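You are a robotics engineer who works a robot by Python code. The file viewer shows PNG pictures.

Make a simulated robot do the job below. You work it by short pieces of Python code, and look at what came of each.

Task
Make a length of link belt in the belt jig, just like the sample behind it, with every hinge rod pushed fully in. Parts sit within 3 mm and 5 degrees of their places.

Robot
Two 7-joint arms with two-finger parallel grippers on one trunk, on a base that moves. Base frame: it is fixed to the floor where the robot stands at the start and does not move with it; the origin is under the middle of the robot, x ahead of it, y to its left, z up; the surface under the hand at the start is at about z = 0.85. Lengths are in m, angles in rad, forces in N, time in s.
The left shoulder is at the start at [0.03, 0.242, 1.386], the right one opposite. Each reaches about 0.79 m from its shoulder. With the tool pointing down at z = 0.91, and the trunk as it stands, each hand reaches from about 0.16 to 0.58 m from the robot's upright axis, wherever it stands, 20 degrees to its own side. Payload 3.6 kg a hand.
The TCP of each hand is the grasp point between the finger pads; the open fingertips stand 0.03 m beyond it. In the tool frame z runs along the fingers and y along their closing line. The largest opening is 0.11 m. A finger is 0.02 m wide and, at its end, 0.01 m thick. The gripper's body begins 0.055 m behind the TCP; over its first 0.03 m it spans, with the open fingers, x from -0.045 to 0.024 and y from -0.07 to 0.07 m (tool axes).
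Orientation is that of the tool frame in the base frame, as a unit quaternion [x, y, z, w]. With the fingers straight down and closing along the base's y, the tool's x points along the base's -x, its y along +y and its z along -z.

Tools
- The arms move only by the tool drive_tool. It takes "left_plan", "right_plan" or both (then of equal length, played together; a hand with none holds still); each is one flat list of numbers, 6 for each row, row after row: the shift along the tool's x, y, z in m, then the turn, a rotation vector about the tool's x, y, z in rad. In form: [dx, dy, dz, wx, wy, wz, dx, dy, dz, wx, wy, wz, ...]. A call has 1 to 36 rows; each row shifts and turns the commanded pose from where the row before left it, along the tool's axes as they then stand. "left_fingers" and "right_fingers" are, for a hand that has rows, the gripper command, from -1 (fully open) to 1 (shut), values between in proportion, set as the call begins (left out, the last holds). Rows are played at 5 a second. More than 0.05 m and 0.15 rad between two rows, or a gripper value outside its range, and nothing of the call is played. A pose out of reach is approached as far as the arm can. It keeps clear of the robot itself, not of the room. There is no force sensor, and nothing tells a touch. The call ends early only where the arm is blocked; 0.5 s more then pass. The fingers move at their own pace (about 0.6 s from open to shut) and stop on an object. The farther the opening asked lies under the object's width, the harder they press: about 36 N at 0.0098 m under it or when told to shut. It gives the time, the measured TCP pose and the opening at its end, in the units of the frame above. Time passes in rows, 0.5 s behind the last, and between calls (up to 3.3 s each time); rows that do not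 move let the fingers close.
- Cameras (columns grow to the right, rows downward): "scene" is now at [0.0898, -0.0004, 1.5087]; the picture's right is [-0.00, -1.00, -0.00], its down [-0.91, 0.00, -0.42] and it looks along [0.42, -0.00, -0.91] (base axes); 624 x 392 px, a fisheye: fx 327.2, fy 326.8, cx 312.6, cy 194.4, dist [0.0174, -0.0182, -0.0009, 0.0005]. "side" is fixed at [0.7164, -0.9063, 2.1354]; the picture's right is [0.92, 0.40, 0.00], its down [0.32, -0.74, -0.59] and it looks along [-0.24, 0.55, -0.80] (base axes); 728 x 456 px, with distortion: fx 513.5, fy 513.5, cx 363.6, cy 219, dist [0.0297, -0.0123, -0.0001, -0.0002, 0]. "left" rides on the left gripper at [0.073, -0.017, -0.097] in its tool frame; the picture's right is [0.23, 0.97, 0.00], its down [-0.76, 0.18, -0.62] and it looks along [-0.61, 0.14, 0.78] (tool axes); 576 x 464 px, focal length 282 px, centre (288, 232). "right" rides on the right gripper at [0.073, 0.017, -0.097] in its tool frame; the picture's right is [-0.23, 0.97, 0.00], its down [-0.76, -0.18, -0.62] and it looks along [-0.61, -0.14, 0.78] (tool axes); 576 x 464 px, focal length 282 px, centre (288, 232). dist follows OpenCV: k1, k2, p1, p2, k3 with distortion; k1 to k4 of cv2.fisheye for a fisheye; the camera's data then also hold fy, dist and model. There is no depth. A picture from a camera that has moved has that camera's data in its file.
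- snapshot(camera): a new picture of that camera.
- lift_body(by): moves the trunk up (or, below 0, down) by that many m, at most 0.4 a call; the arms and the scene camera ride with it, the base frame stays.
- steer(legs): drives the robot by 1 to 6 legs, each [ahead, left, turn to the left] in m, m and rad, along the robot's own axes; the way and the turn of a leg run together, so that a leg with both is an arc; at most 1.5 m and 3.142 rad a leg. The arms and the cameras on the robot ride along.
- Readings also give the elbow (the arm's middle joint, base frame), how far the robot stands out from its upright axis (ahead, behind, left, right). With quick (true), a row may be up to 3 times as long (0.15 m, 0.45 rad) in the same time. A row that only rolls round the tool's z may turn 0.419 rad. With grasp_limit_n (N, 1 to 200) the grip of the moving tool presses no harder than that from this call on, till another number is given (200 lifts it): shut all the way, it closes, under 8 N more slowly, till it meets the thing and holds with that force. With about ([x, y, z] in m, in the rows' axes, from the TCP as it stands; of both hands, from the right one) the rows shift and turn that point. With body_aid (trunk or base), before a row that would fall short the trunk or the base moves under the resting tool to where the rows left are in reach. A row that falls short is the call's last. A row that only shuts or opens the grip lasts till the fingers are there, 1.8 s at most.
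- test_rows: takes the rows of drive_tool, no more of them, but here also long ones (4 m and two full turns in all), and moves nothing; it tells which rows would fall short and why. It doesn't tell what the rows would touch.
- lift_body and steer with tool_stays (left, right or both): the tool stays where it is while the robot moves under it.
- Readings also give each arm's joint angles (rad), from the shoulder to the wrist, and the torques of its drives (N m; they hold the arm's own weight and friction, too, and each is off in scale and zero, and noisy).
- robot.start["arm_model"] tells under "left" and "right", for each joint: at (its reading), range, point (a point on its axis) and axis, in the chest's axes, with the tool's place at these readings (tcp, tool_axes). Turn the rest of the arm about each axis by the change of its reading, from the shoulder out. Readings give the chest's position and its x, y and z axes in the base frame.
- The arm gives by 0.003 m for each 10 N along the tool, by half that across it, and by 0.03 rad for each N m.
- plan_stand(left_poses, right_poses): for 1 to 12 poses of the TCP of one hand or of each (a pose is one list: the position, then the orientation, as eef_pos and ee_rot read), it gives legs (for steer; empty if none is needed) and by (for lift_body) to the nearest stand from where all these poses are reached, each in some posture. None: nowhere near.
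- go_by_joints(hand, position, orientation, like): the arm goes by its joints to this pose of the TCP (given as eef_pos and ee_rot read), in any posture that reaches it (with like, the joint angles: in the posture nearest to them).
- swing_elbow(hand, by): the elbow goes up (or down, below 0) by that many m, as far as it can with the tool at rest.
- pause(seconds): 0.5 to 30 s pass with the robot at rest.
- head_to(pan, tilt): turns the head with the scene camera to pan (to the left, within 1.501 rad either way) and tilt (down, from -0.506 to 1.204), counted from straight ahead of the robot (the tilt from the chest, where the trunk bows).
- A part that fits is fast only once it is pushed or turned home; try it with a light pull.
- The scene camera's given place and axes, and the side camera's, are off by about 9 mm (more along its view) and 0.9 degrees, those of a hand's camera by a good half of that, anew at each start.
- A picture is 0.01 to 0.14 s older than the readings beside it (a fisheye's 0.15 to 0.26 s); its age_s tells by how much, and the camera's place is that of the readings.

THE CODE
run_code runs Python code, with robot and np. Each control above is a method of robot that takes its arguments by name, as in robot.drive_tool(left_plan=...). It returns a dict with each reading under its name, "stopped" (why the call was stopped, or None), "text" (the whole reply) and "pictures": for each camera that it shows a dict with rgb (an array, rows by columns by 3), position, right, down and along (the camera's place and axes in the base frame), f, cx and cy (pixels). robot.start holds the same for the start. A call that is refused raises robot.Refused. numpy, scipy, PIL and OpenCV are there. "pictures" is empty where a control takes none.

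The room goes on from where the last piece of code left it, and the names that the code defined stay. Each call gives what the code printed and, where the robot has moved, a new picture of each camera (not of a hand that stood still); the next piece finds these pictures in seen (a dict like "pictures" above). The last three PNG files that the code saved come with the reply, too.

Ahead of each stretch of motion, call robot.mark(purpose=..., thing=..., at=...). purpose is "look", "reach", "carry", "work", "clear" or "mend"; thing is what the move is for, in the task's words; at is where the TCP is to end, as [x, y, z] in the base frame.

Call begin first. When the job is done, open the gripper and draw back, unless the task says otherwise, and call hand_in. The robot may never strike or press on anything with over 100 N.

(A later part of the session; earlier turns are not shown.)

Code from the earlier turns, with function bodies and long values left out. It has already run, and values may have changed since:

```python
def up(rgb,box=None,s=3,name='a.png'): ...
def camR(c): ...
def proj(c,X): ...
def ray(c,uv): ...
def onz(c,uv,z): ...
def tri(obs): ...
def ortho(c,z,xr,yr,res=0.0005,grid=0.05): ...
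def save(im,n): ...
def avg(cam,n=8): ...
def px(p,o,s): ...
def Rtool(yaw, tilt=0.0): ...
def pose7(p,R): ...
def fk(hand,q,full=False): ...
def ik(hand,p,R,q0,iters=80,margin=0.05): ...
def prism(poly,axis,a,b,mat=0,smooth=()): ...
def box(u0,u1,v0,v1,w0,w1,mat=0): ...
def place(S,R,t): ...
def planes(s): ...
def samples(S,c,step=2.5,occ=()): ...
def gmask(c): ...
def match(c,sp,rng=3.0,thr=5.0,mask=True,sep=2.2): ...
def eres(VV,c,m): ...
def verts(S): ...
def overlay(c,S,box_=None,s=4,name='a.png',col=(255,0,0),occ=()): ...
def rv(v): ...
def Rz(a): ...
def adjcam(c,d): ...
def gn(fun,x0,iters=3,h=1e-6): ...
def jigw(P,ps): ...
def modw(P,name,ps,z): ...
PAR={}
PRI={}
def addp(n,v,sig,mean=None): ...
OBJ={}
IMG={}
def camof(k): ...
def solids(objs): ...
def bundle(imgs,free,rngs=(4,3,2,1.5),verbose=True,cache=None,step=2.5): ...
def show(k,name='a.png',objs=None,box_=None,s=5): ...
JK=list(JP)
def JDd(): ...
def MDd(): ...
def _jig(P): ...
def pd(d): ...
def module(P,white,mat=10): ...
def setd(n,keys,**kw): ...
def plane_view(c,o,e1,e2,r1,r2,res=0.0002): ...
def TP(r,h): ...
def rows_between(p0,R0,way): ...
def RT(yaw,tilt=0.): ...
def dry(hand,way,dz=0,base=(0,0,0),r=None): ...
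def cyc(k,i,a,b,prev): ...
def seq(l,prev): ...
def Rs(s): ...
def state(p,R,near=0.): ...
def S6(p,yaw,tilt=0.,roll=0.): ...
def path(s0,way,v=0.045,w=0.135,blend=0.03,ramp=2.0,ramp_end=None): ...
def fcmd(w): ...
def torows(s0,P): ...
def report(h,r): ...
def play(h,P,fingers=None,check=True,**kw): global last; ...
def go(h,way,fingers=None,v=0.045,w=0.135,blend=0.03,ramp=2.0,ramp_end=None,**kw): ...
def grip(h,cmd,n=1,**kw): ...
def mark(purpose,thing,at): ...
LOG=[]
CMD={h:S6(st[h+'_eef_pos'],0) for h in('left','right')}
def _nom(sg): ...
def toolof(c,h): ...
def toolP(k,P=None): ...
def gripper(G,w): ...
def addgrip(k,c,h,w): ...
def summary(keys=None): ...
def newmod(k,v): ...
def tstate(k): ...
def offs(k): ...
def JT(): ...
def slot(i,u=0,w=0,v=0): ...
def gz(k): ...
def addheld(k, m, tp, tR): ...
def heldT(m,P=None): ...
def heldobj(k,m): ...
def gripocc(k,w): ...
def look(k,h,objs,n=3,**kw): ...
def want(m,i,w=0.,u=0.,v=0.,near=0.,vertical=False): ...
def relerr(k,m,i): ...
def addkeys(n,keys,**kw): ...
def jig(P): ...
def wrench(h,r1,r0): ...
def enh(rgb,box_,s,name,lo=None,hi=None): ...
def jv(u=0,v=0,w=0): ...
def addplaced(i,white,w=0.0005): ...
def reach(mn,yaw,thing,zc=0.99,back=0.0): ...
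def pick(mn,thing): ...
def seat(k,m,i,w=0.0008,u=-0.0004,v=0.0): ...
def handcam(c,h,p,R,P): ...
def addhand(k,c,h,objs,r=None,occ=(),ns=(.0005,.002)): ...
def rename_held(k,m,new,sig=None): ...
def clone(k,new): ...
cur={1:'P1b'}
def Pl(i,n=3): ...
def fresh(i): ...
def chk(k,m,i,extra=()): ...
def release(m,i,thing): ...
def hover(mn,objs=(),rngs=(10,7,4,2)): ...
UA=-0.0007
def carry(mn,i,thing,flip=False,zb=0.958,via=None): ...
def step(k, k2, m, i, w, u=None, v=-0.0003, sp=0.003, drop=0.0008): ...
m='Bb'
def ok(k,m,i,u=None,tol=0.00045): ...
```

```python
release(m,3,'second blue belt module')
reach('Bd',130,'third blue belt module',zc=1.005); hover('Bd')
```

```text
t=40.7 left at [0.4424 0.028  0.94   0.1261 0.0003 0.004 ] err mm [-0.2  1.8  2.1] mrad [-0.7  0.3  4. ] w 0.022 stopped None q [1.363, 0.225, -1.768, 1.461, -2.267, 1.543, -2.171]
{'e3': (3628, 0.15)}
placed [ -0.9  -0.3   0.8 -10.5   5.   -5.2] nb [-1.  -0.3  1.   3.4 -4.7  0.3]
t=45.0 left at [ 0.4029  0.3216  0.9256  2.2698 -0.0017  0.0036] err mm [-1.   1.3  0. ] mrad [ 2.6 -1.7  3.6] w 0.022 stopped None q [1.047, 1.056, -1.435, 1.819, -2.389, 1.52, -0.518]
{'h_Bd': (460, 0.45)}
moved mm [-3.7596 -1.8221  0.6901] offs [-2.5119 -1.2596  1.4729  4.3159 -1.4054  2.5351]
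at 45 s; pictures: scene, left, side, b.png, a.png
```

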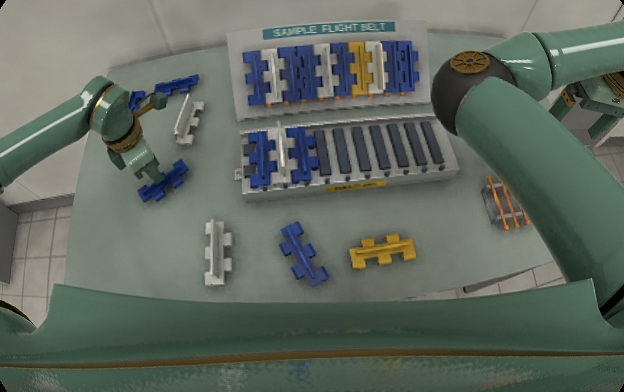

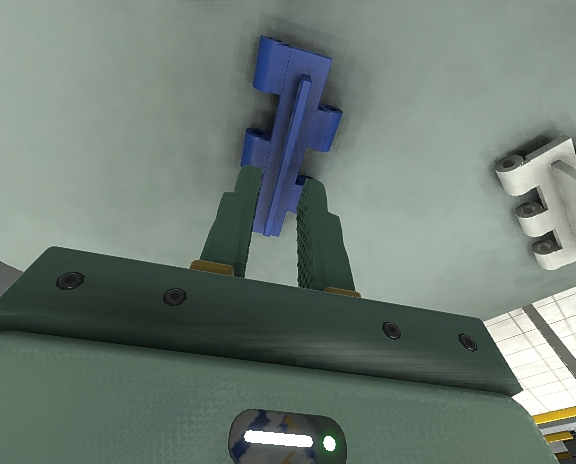

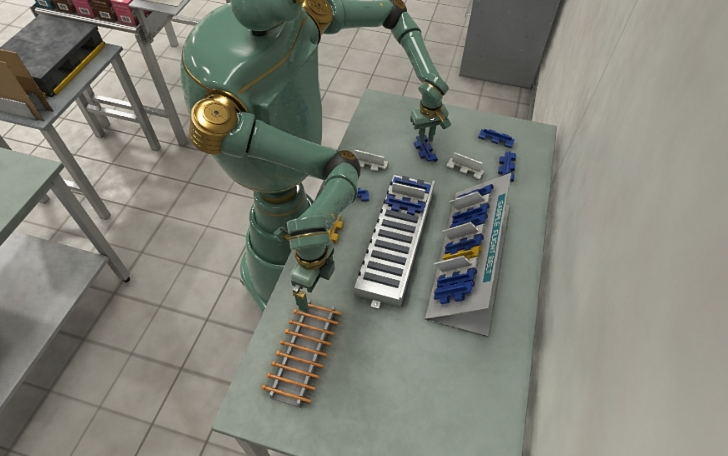

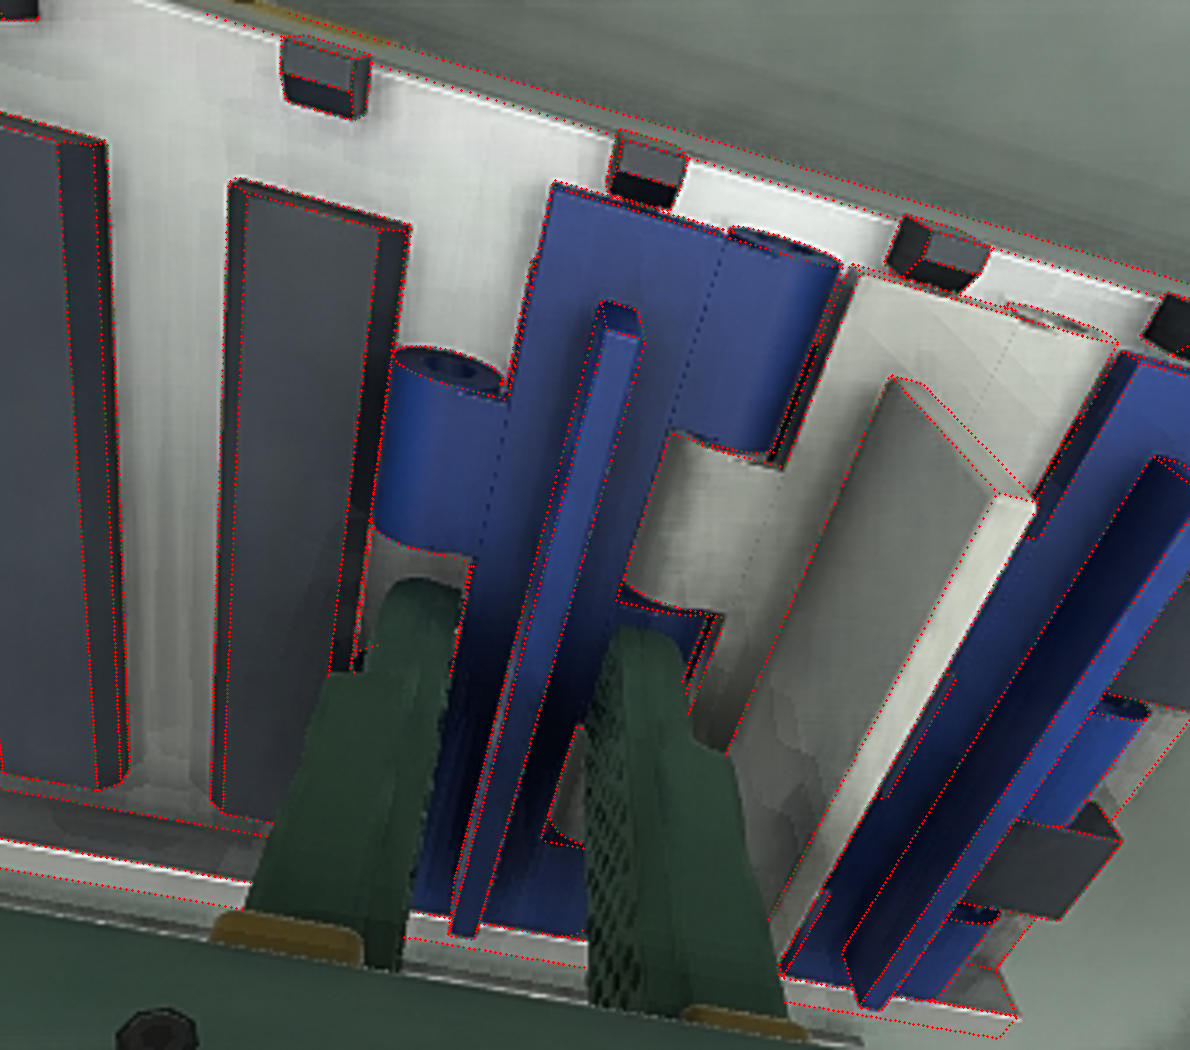

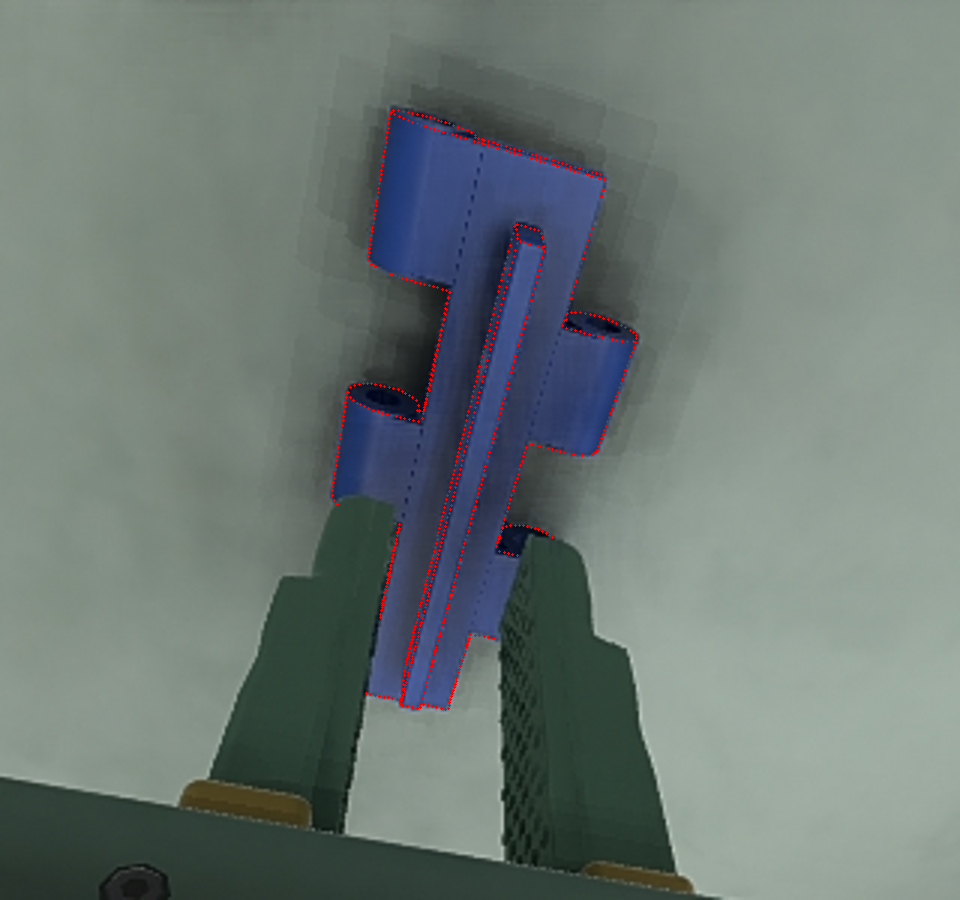

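```python
for k,I in IMG.items():
    if I.get('h')=='left':
        p,R=TP(I['r'],'left'); print(k,np.round(R.T@(I['c']['position']-p)*1000,1),np.round((p-I['cmd'][:3])*1000,1),np.round(PAR['n_'+k][:3]*1000,1))
m='Bd'; pick(m,'third blue belt module'); carry(m,4,'third blue belt module',flip=True)
```

```text
s_left [ 73.8 -18.9 -99.1] [ -10.5 -461.7  259.5] [-0.1  0.5 -0.2]
h_Bc [ 73.9 -19.2 -97.9] [-0.1  1.1  1. ] [ 0.1  0.3 -0.1]
g1 [ 74.3 -19.6 -96.9] [-0.5  2.   0.5] [ 0.4 -0.4  0.7]
p1 [ 74.3 -17.9 -98.3] [ 1.   0.9 -0.5] [ 0.3 -0.2 -0.1]
q1 [ 73.9 -19.7 -97.1] [0.1 1.6 3.9] [-0.3 -0.4  0.5]
q1b [ 73.6 -18.1 -97.4] [0.2 0.6 0.5] [-0.3  0.3 -0.6]
q1c [ 73.9 -18.2 -98.9] [-0.1  1.1  0.3] [ 0.8 -0.4  0.2]
e1 [ 73.3 -18.2 -98.3] [0.5 1.2 0.7] [-0.1 -0.1 -0.5]
h_W2 [ 73.1 -18.  -98.3] [-1.5  1.5 -0.1] [-0.4 -0.4  0.1]
p2 [ 73.  -20.7 -98.6] [ 0.4  1.8 -0.9] [-0.9  1.  -0.3]
q2 [ 73.3 -17.8 -98.2] [-2.2 -1.1  7.9] [-0.3 -0.5 -0.7]
q2b [ 74.3 -18.8 -99. ] [ 1.   1.  -0.2] [ 0.5 -0.5  0.2]
q2c [ 73.8 -17.9 -98.1] [0.5 0.2 0.3] [ 0.6 -0.2 -0.2]
q2d [ 73.9 -17.6 -98.1] [ 0.9 -0.9  0.7] [0.6 0.2 0.6]
e2 [ 71.9 -18.  -98.8] [ 1.4 -1.1  0.2] [-1.3  0.5  0.1]
h_Bb [ 73.8 -19.5 -99.3] [-0.4  1.1  1. ] [-0.  -0.  -0.5]
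p3 [ 73.3 -17.1 -97.8] [-0.2 -1.   2.3] [-0.9 -0.6 -0.5]
p3b [ 73.4 -18.1 -98.1] [0.9 1.1 1.7] [-0.7 -0.9 -0.1]
p3c [ 73.6 -18.7 -99.1] [0.8 0.9 1.4] [-0.6 -0.  -0.8]
q3 [ 73.5 -18.8 -98.2] [0.2 1.6 1.9] [ 0.1 -0.5  0.1]
e3 [ 73.3 -19.7 -96.8] [-0.2  1.8  2.1] [-0.3  0.2  1.1]
h_Bd [ 74.6 -15.3 -99.4] [-1.   1.3  0. ] [ 0.  -0.  -0.3]
t=46.0 left at [ 0.4022  0.3205  0.8947  2.268  -0.0008  0.0018] err mm [0.  1.  0.3] mrad [ 0.1 -0.8  1.8] w 0.022 stopped None q [0.99, 1.019, -1.443, 1.758, -2.405, 1.45, -0.499]
t=46.6 left at [ 0.4023  0.3206  0.8946  2.268  -0.0008  0.0018] err mm [0.1 1.1 0.2] mrad [ 0.1 -0.8  1.8] w 0.0039 stopped None q [0.99, 1.019, -1.443, 1.758, -2.407, 1.449, -0.499]
t=49.8 left at [ 0.4458 -0.0115  0.9611  3.2777  0.002  -0.0001] err mm [-1.   0.2  0.5] mrad [ 6.3  2.  -0.1] w 0.0039 stopped None q [1.257, 0.126, -1.557, 1.375, -2.477, 1.768, 0.853]
{'p4': (4326, 0.19)}
held [ 0.1 -0.1 47.1  2.6 -2.2 -1.3] offs [ 1.1 -0.9  1.2  5.8 -0.8 -1.1] 
rel [ 0.4 -1.4 21.9  3.7  1.4  7.1] nb [array([ -0.2,  -0.2,   0.3, -12. ,  -2.4,  -1.9])]
at 50 s; pictures: scene, left, side, a.png
```

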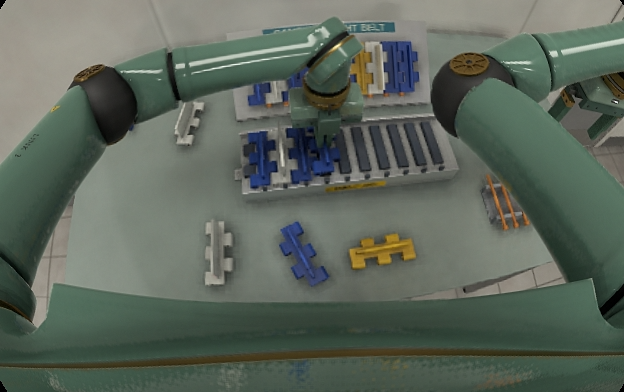

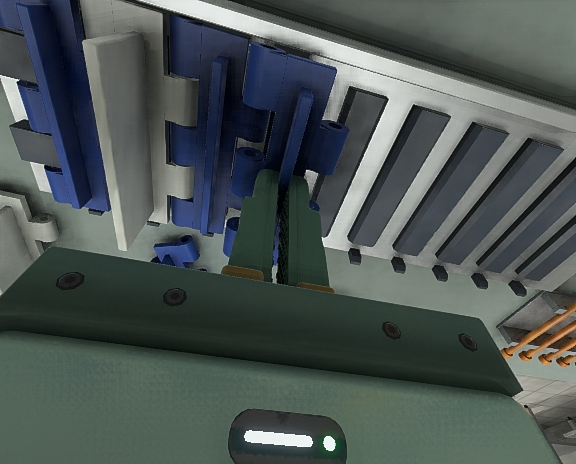

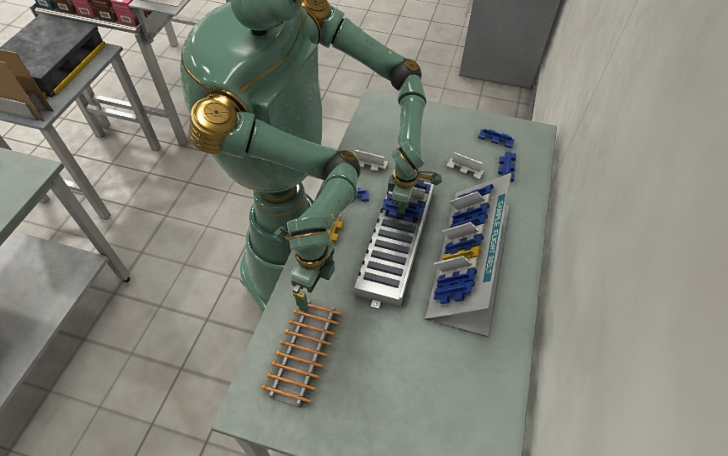

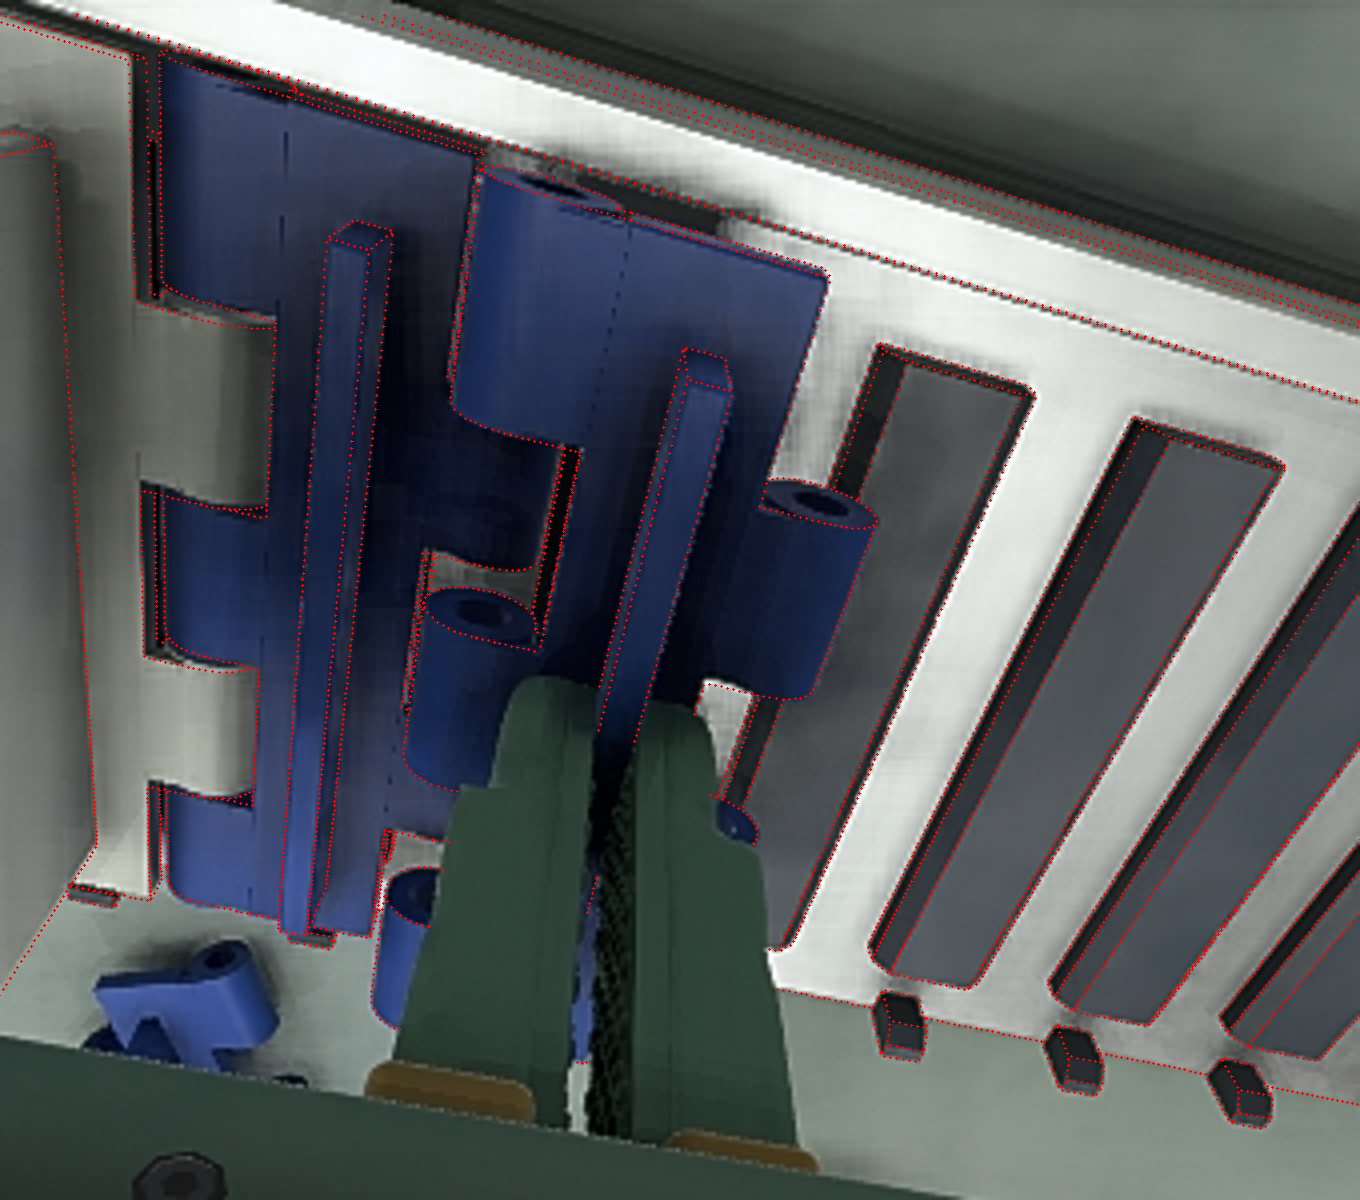

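```python
print(IMG['e3']['objs'],IMG['p4']['objs'])
IMG['p4']['objs']=[o if not o.startswith('P3') else 'P3' for o in IMG['p4']['objs']]; cur[3]='P3'
IMG['p4']['objs'].append('Ba')
setd('JD',JK,u1=(.066,.002),fu2=(.0608,.0003))
def objs_free(imgs): return [d for k in imgs for o in IMG[k]['objs'] for d in OBJ[o][1]]+[d for k in imgs for d in IMG[k]['deps']]
B2=['s_left','s_right','r1','h_Bc','p1','e1','h_W2','p2','e3','p3','p4','g_l0','g_l1','g_r0']
sd=bundle(B2,objs_free(B2),(3,2,1.5,1.5)); summary(['jig','tz','m_left','k_left','P3','hd_Bd','n_p4','n_e3']); print(relerr('p4',m,4))
show('p4','a.png',box_=(130,0,470,300),s=4);
```

```text
['jig', 'P1bxxxx', 'P2xxxxx', 'P3'] ['jig', 'P1bxxxx', 'P2xxxxx', 'P3x', 'H_p4']
{'s_left': (3242, 0.19), 's_right': (1440, 0.17), 'r1': (1152, 0.19), 'h_Bc': (1003, 0.21), 'p1': (2757, 0.11), 'e1': (2651, 0.12), 'h_W2': (1094, 0.18), 'p2': (3395, 0.12), 'e3': (3645, 0.15), 'p3': (3538, 0.13), 'p4': (4238, 0.16), 'g_l0': (614, 0.28), 'g_l1': (601, 0.34), 'g_r0': (651, 0.24)}
{'p': 38.1, 'bl': 49.9, 'bw': 11.1, 'bh': 4.5, 'u0': -65.3, 'u1': 68.0, 'v0': -214.5, 'v1': 213.7, 'th': 42.0, 'pu0': -66.1, 'pu1': -60.2, 'pw': 3.8, 'ph': 12.6, 'fu': 60.6, 'fh': 13.0, 'ku': 24.0, 'kl': 10.5, 'kv0': 184.4, 'kv1': 208.1, 'kh': 11.6, 'bw2': 8.0, 'bh2': 7.7, 'fu2': 60.6, 'fh2': 13.1, 'pu2': -63.1, 'ph1': 9.0}
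{'L': 59.5, 'dw': 10.8, 'dt': 5.6, 'R': 7.4, 'hp': 19.1, 'k0': 11.5, 'k1': 12.5, 'k2': 35.5, 'k3': 36.4, 'rl': 49.7, 'rw': 2.2, 'rh': 13.7, 'fl': 49.7, 'fw': 2.3, 'fh': 39.6}
jig [454.1 -68.5 893.4 132.3]
tz [848.8]
m_left [  2.5   4.7  -2.5   8.3 -10.8 -14.2]
k_left [-297.1 -399.1 -532.1]
P3 [ -0.5  -0.3  -0.1 -14.4  -1.4  -3.1]
hd_Bd [ 0.5 -0.3 47.2  2.2 -4.8 -2.8]
n_p4 [ 0.9  1.4 -0.   2.2 -1.3 -0.3]
n_e3 [-0.5 -0.3  1.   0.2 -0.6 -0.3]
(array([ 0.1148, -1.4769, 21.1598]), array([2.9864, 4.3563, 6.1576]))
at 50 s; pictures: a.png
```

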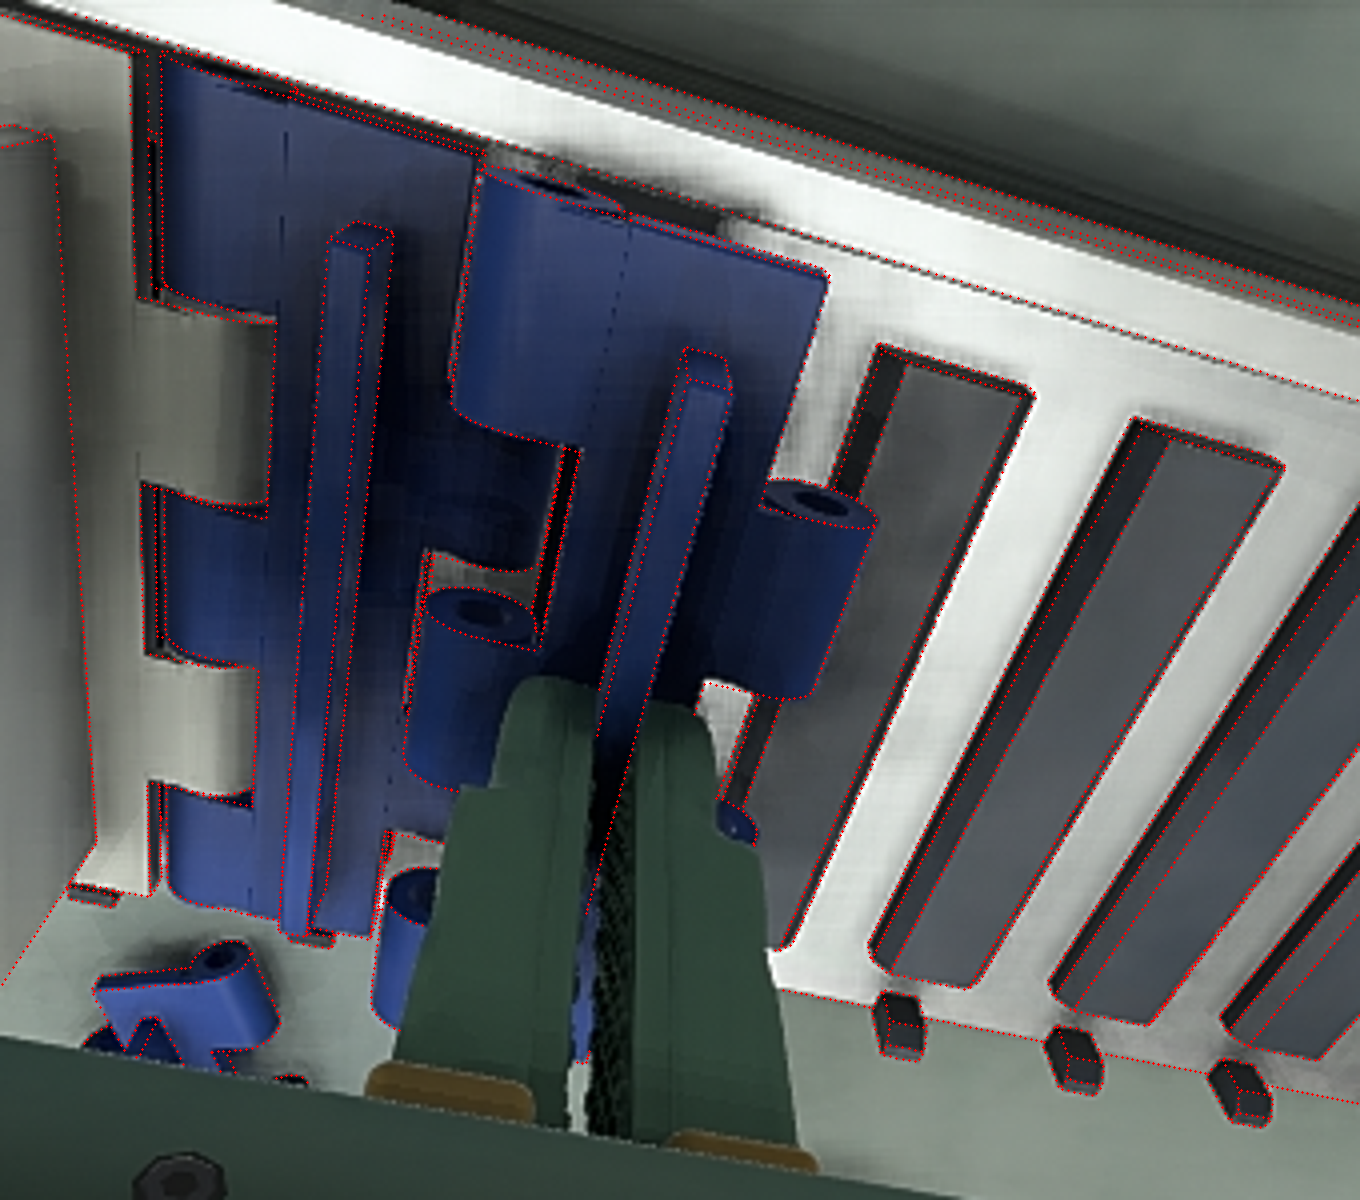

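```python
def nbu(i): return float(np.clip(PAR[cur.get(i-1,'P%d'%(i-1))][0],-0.0008,-0.0001))
def lower(m,i):
    k='p%d'%i; w=0.0172
    for s in 'bcd':
        u=nbu(i)
        if ok(k,m,i,u,0.00035) and k!='p%d'%i: break
        step(k,'p%d%s'%(i,s),m,i,w,u,drop=0.003,sp=0.004); k='p%d%s'%(i,s); w=max(w-0.0005,0.0164)
    assert ok(k,m,i,nbu(i),0.0005)
    step(k,'q%d'%i,m,i,0.0001,nbu(i),drop=0.0003)
    e=relerr('q%d'%i,m,i); assert abs(e[0][2])<1.5 and np.abs(e[1]).max()<20
lower(m,4)
```

```text
corr [-0.9  1.1 -4.  -4.3 -3.   0. ]
t=50.5 left at [ 0.4466 -0.0105  0.9575  3.2657  0.002  -0.0001] err mm [0.7 0.1 0.8] mrad [-1.3  5.  -0.1] w 0.0039 stopped None q [1.251, 0.129, -1.559, 1.372, -2.478, 1.759, 0.843]
{'p4b': (4125, 0.16)}
held [ 0.4 -0.2 47.4  2.3 -8.6 -2.3] offs [ 0.5 -1.1  0.9  1.   2.6 -0.8] 
rel [ 0.3  0.3 16.8  3.2  8.2 -3.6] nb [array([ -0.3,  -0.3,   0.1, -16.6,  -7.2,  -2. ])]
force [0.2 0.4 0.3]
corr [-0.7 -0.7 -0.1  0.  -5.7  0. ]
t=51.1 left at [ 0.4455 -0.0098  0.9569  3.2677 -0.0077  0.0045] err mm [0.3 1.5 0.3] mrad [0.6 1.  4.5] w 0.0039 stopped None q [1.25, 0.131, -1.562, 1.381, -2.485, 1.756, 0.853]
{'p4c': (4174, 0.16)}
held [ 0.4 -0.2 47.3  2.6 -8.  -2.4] offs [ 0.8 -0.6  0.2  1.5  0.4  0.3] 
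rel [ 0.2  0.2 16.1  2.2 -0.4 -3. ] nb [array([ -0.1,  -0.5,   0.8, -17.7, -14.9,  -3.8])]
force [ 0.5 -0.2 -1.3]
corr [ -0.3  -0.5 -16.    0.    0.    0. ]
t=52.9 left at [ 0.4451 -0.0117  0.9423  3.2657 -0.004   0.0002] err mm [0.2 0.2 1.7] mrad [-1.3  4.8  0.2] w 0.0039 stopped None q [1.222, 0.117, -1.569, 1.342, -2.492, 1.724, 0.848]
{'q4': (4018, 0.15)}
held [  1.5  -0.3  45.7   1.8 -11.    0.1] offs [ 1.5 -1.1  1.   1.   2.1 -0.6] 
rel [ 1.5 -0.8  2.6  2.4  4.3 -6. ] nb [array([ -0. ,  -0.6,   0.8, -17.7, -12.9,  -1. ])]
force [-1.1  0.7  0.9]
Traceback (most recent call last):
  File "code42", line 12, in <module>
    lower(m,4)
    ~~~~~^^^^^
  File "code42", line 11, in lower
    e=relerr('q%d'%i,m,i); assert abs(e[0][2])<1.5 and np.abs(e[1]).max()<20
                                  ^^^^^^^^^^^^^^^^^^^^^^^^^^^^^^^^^^^^^^^^^^
AssertionError
at 53 s; pictures: scene, left, side, a.png
```

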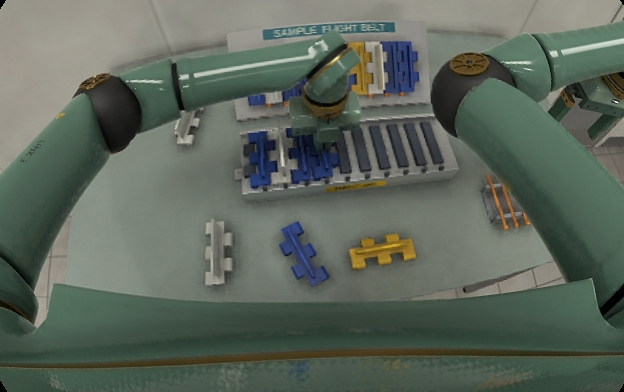

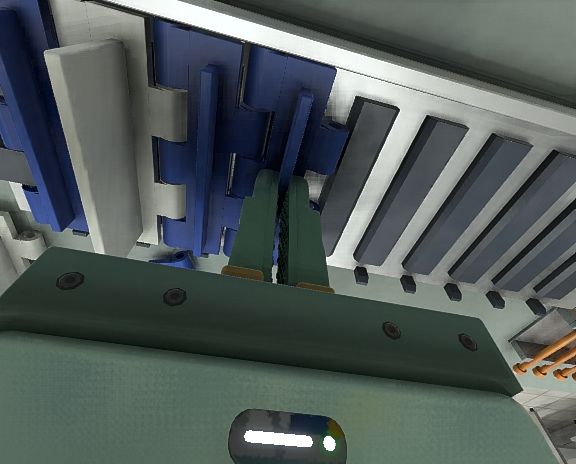

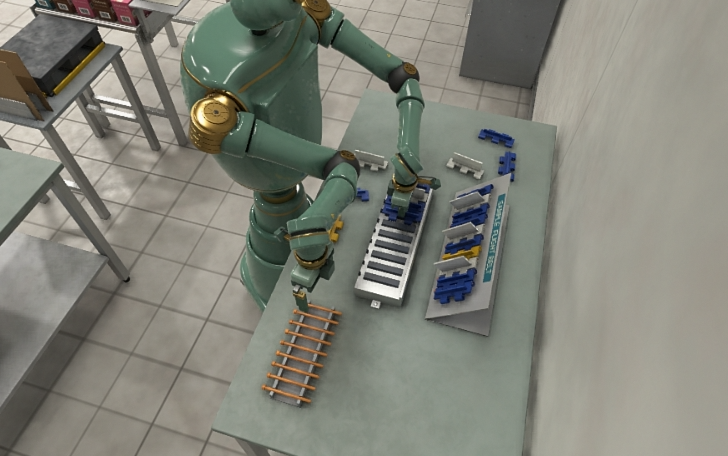

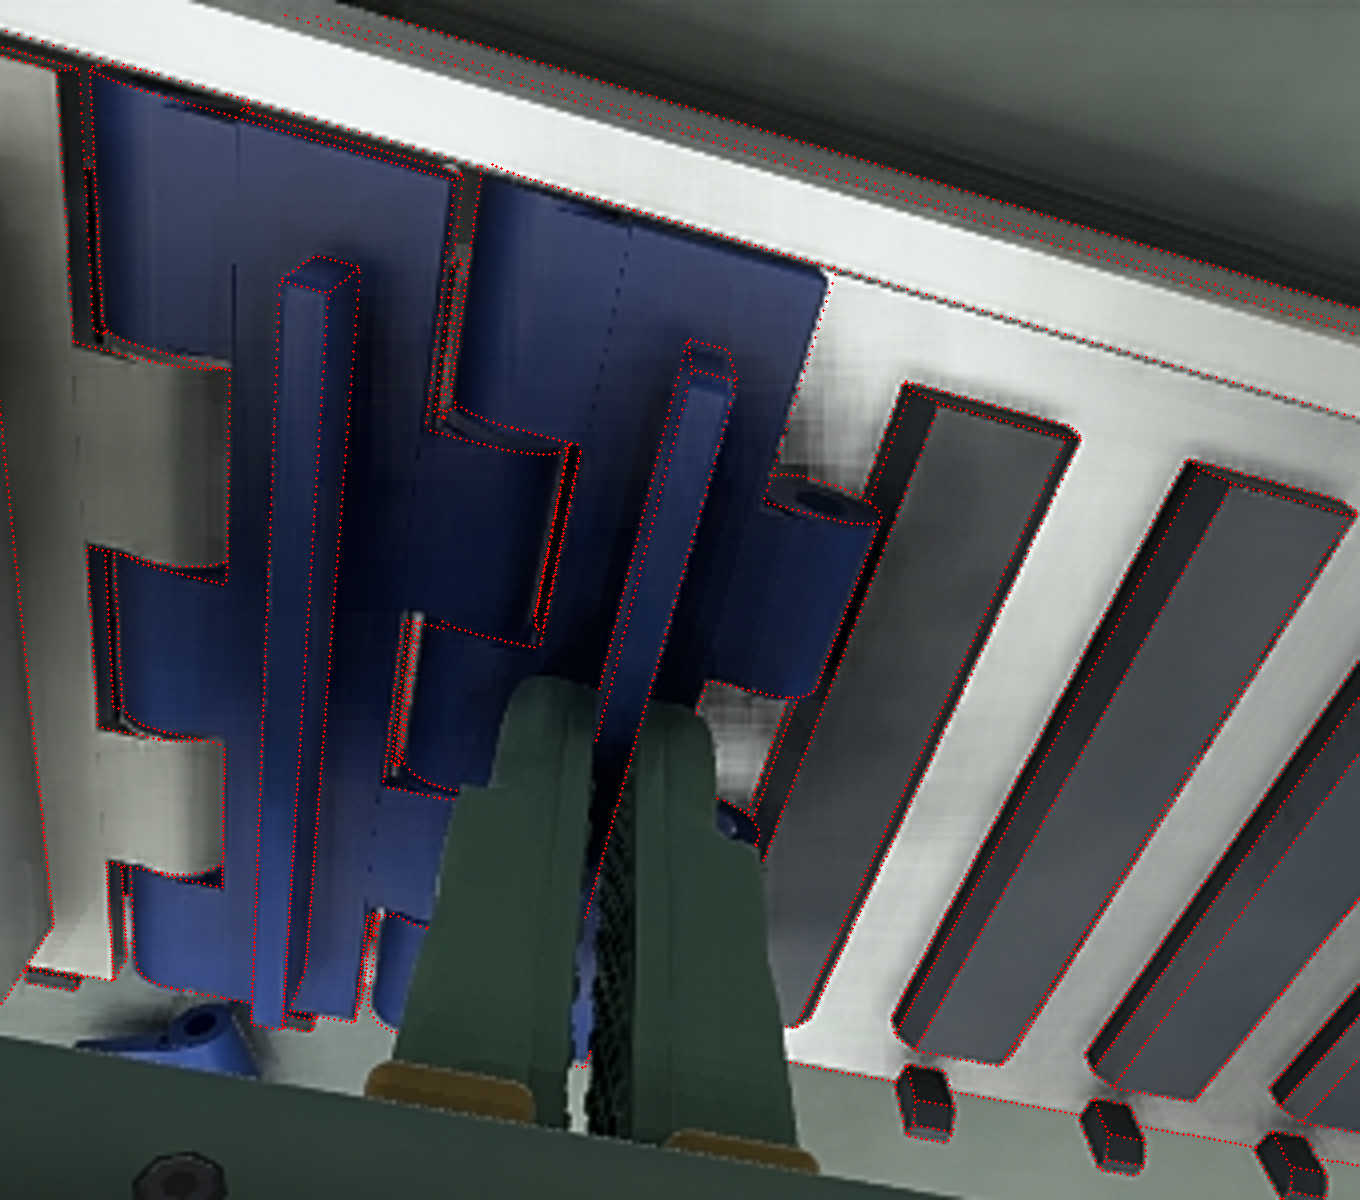

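```python
def chk(k,m,i,extra=()):
    first=(k=='p%d'%i); nb=[fresh(i-1)] if i>1 else []
    look(k,'left',Pl(i)); H=heldobj(k,m); IMG[k]['occ'].append(H); bundle([k],['n_'+k],(5,3,2),verbose=False); IMG[k]['occ'].pop(); IMG[k]['objs'].append(H)
    if first: bundle([k],['hd_'+m],(6,4,3,2),verbose=False)
    else: PRI['hd_'+m]=(PAR['hd_'+m].copy(),np.array([1e-4,1e-4,1e-4,1e-3,2e-3,1e-3]))
    bundle([k],['hd_'+m,'n_'+k]+nb,(1.5,1.2))
    I=IMG[k]; mm=I['m']; r=eres(verts(solids(I['objs'])),camof(k),mm); sel=mm['SI']>=len(solids(I['objs'][:-1]))
    print('held',np.round(PAR['hd_'+m]*1000,1),'res',sel.sum(),np.round(np.median(np.abs(r[sel])),2),'offs',np.round(offs(k)*1000,1),'\nrel',np.round(relerr(k,m,i),1).ravel(),'nb',[np.round(PAR[n]*1000,1) for n in nb])
PAR['hd_Bd'][:]=np.array([0.4,-0.2,47.3,2.6,-8,-2.4])/1000
chk('q4',m,4)
def release(m,i,thing):
    e=relerr([k for k in IMG if k.startswith('q%d'%i)][-1],m,i)
    mark('clear',thing,CMD['left']+jv(w=.05)); grip('left',fcmd(0.022))
    k='e%d'%i; addplaced(i,m[0]=='W',0.0002); PAR['P%d'%i][:3]=e[0]/1000; PRI['P%d'%i][1][3:]=0.005; nb=[fresh(i-1)]; look(k,'left',Pl(i)+['P%d'%i]); bundle([k],['n_'+k],(4,3,2),verbose=False); bundle([k],['n_'+k,'P%d'%i]+nb,(2,1.5,1.2))
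    d=PAR['P%d'%i]*1000; print('placed',np.round(d,1),'nb',np.round(PAR[nb[0]]*1000,1)); show(k,'b.png',box_=(130,0,470,300),s=3.5)
    assert abs(d[2])<1.5 and np.abs(d[3:]).max()<25
assert abs(relerr('q4',m,4)[0][2])<1.5
release(m,4,'third blue belt module')
```

```text
{'q4': (4049, 0.15)}
held [ 0.4 -0.2 47.3  2.7 -7.9 -2.5] res 322 0.36 offs [ 1.5 -1.1  1.   1.   2.  -0.6] 
rel [ 0.4 -0.9  1.   3.3  1.1 -3.3] nb [array([  0.1,  -0.6,   1. , -17.3, -10.6,  -0.4])]
t=53.7 left at [ 0.4453 -0.0118  0.9424  3.2657 -0.0019  0.0021] err mm [0.4 0.1 1.8] mrad [-1.3  6.9  2.1] w 0.0219 stopped None q [1.222, 0.117, -1.569, 1.342, -2.492, 1.724, 0.848]
{'e4': (4033, 0.18)}
placed [ 0.3  0.3 -0.   3.1 -2.4 -0.8] nb [-0.  -0.3  0.6 -7.8 -3.   2.4]
at 54 s; pictures: scene, left, side, b.png
```

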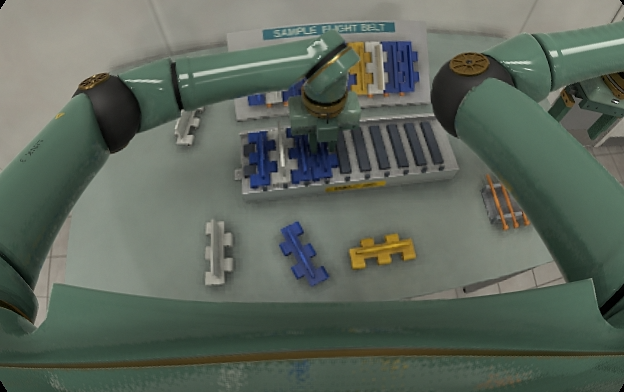

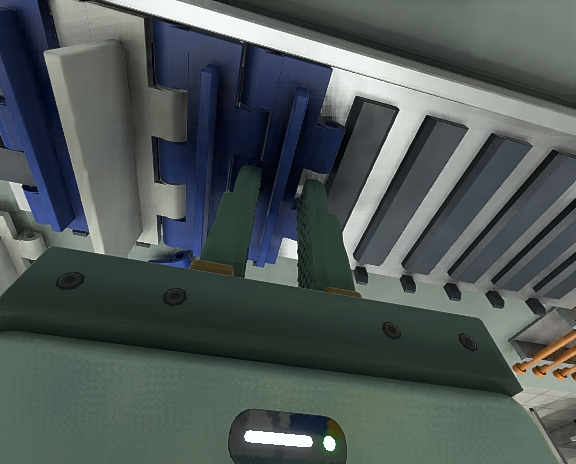

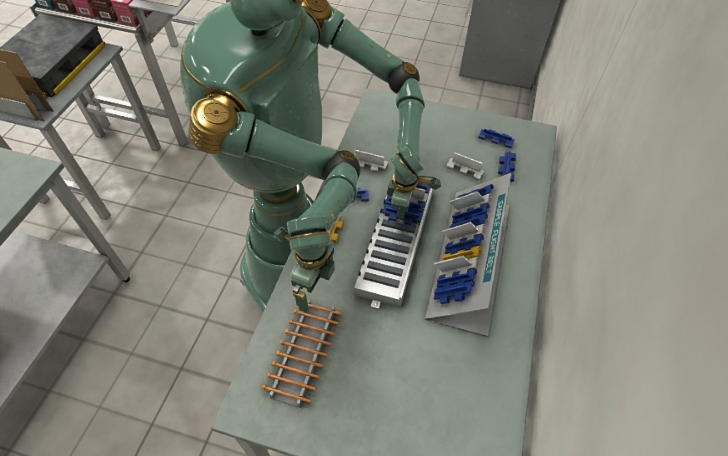

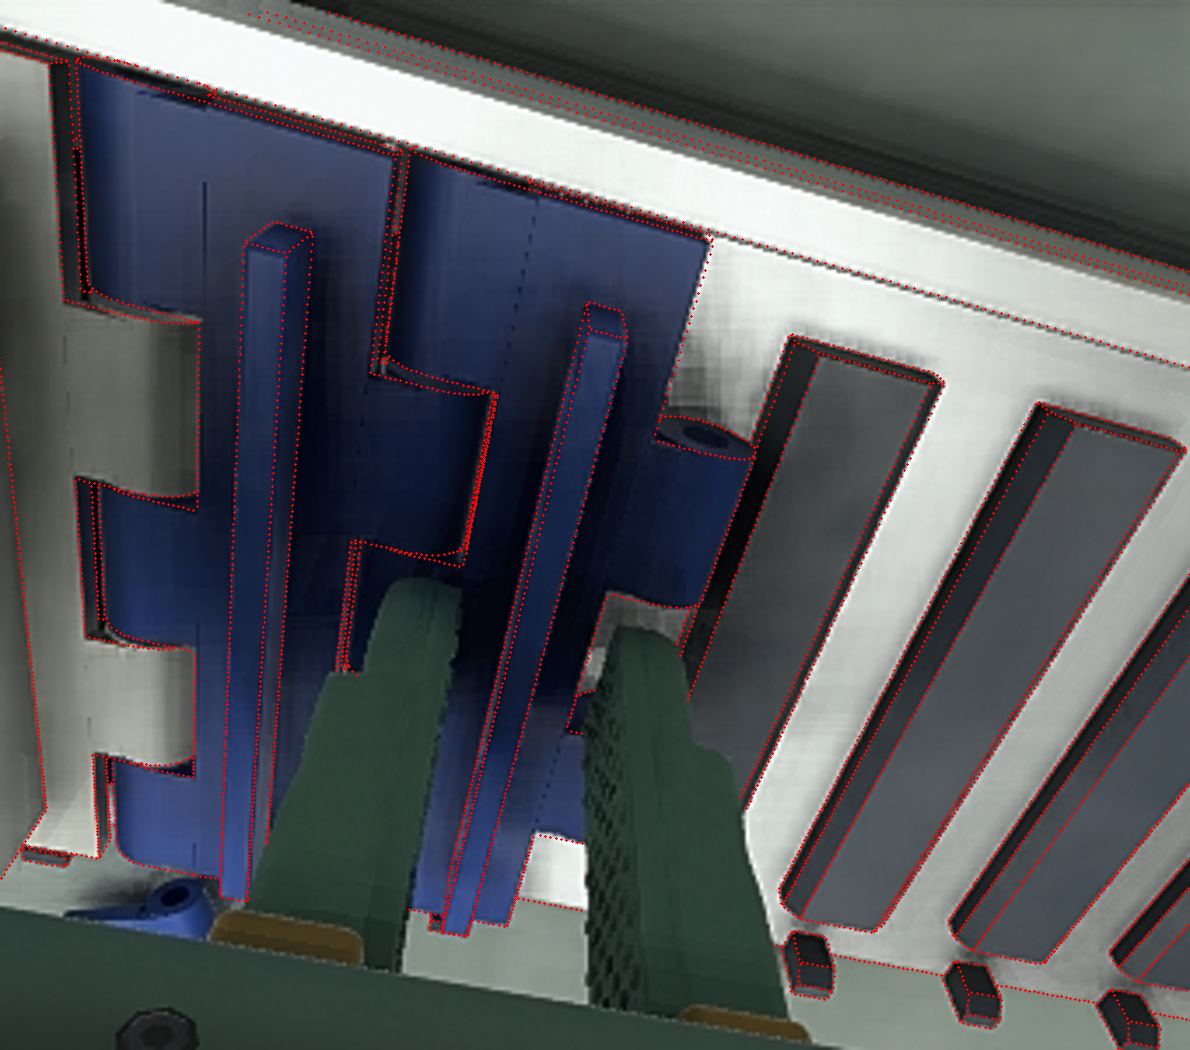

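```python
reach('W1',185,'second white belt module',zc=1.005); hover('W1')
```

```text
t=56.2 left at [ 0.2565  0.1801  0.9456  3.2456  0.0038 -0.0042] err mm [-0.4  1.1 -0.1] mrad [ 9.1  3.8 -4.2] w 0.0219 stopped None q [1.107, 0.878, -1.728, 2.372, -2.744, 1.733, 1.134]
{'h_W1': (499, 0.2)}
moved mm [-1.0839  0.1007  0.9283] offs [-1.7799 -0.7373  0.7275  8.1812  2.641  -2.3614]
at 56 s; pictures: scene, left, side, a.png
```

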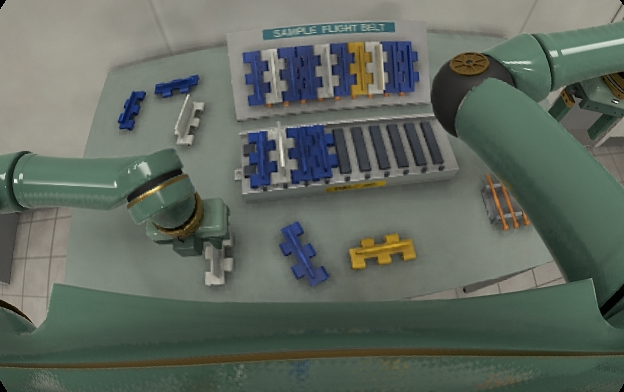

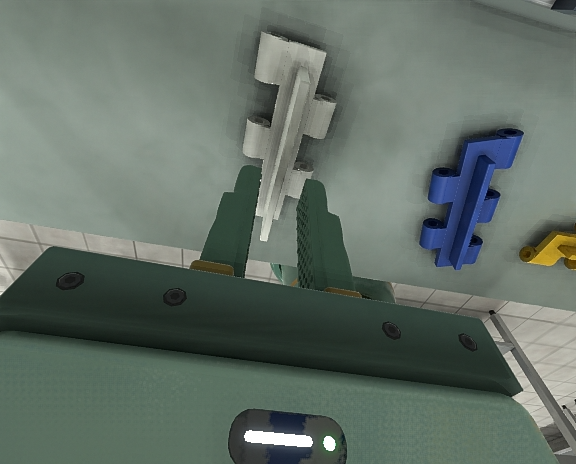

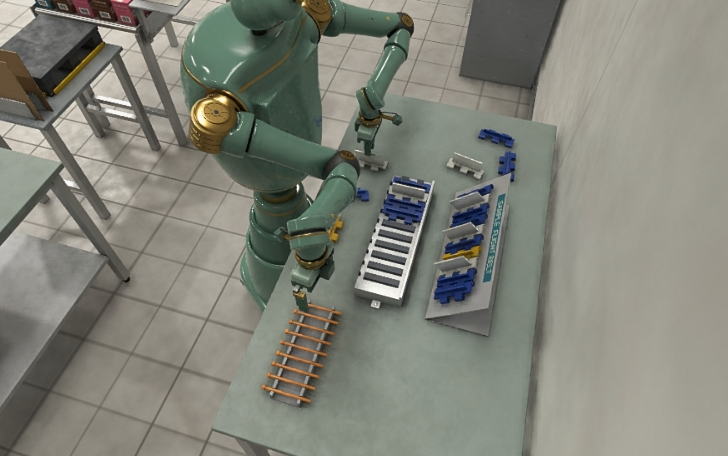

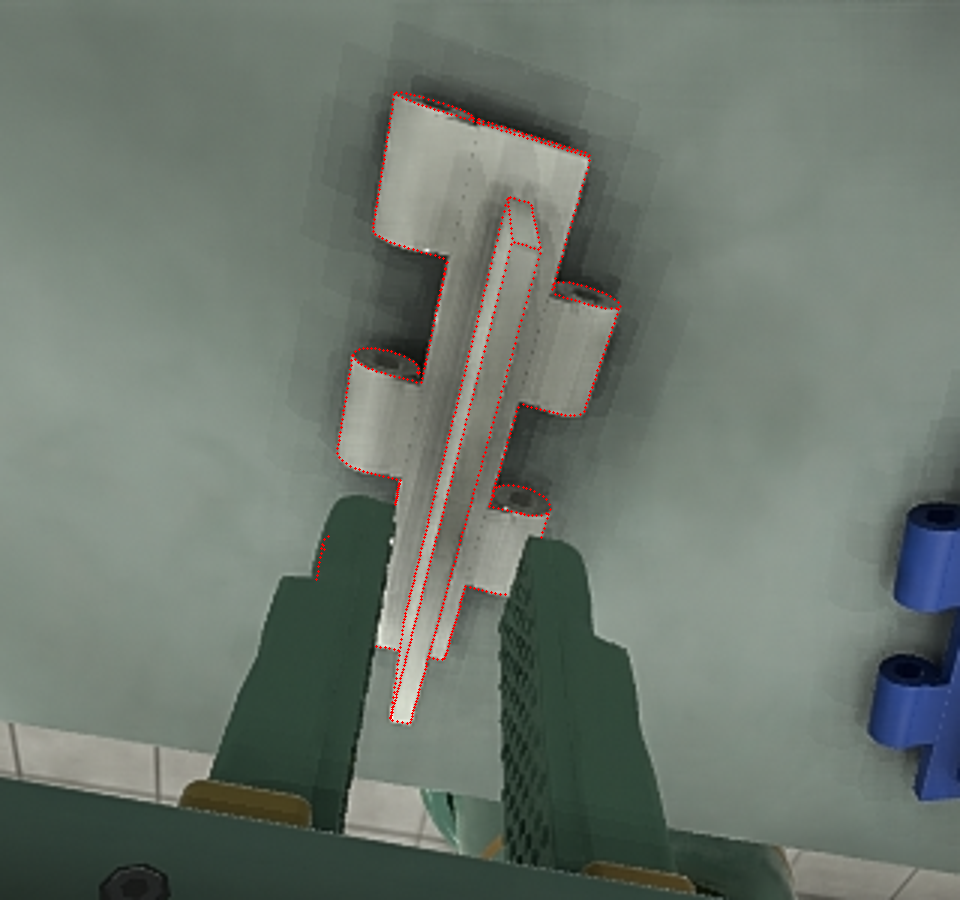

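```python
def nbu(i):
    fl=abs(CMD['left'][3]-np.pi)<1; return float(np.clip(PAR[cur.get(i-1,'P%d'%(i-1))][0],-0.0005 if fl else -0.0008,0.0000 if fl else -0.0002))
UA=-0.0005
m='W1'; pick(m,'second white belt module'); carry(m,5,'second white belt module',flip=True)
```

```text
t=57.3 left at [ 0.2573  0.1811  0.9095  3.2456  0.0038 -0.0042] err mm [0.  1.4 1.4] mrad [ 8.2  3.8 -4.2] w 0.0219 stopped None q [1.028, 0.855, -1.751, 2.278, -2.794, 1.655, 1.138]
t=57.9 left at [ 0.2577  0.181   0.91    3.2436  0.0038 -0.0042] err mm [0.4 1.3 1.9] mrad [ 6.2  3.8 -4.2] w 0.0044 stopped None q [1.028, 0.855, -1.751, 2.279, -2.793, 1.655, 1.136]
t=60.9 left at [ 0.4516 -0.0499  0.9747  3.2737  0.0001  0.002 ] err mm [0.4 0.2 1. ] mrad [-0.2  0.1  2. ] w 0.0043 stopped None q [1.295, 0.003, -1.56, 1.246, -2.443, 1.773, 0.84]
{'p5': (3799, 0.16)}
held [ 0.1 -0.2 60.6  1.5  7.1 -2.8] res 384 0.22 offs [ 1.2 -1.1  1.3  0.6 -1.5  0.1] 
rel [ 0.7 -1.5 21.   1.4 -8.6  3.4] nb [array([ 0.1,  0.3, -0.4, -2.9, -0.9,  1.6])]
at 61 s; pictures: scene, left, side, a.png
```

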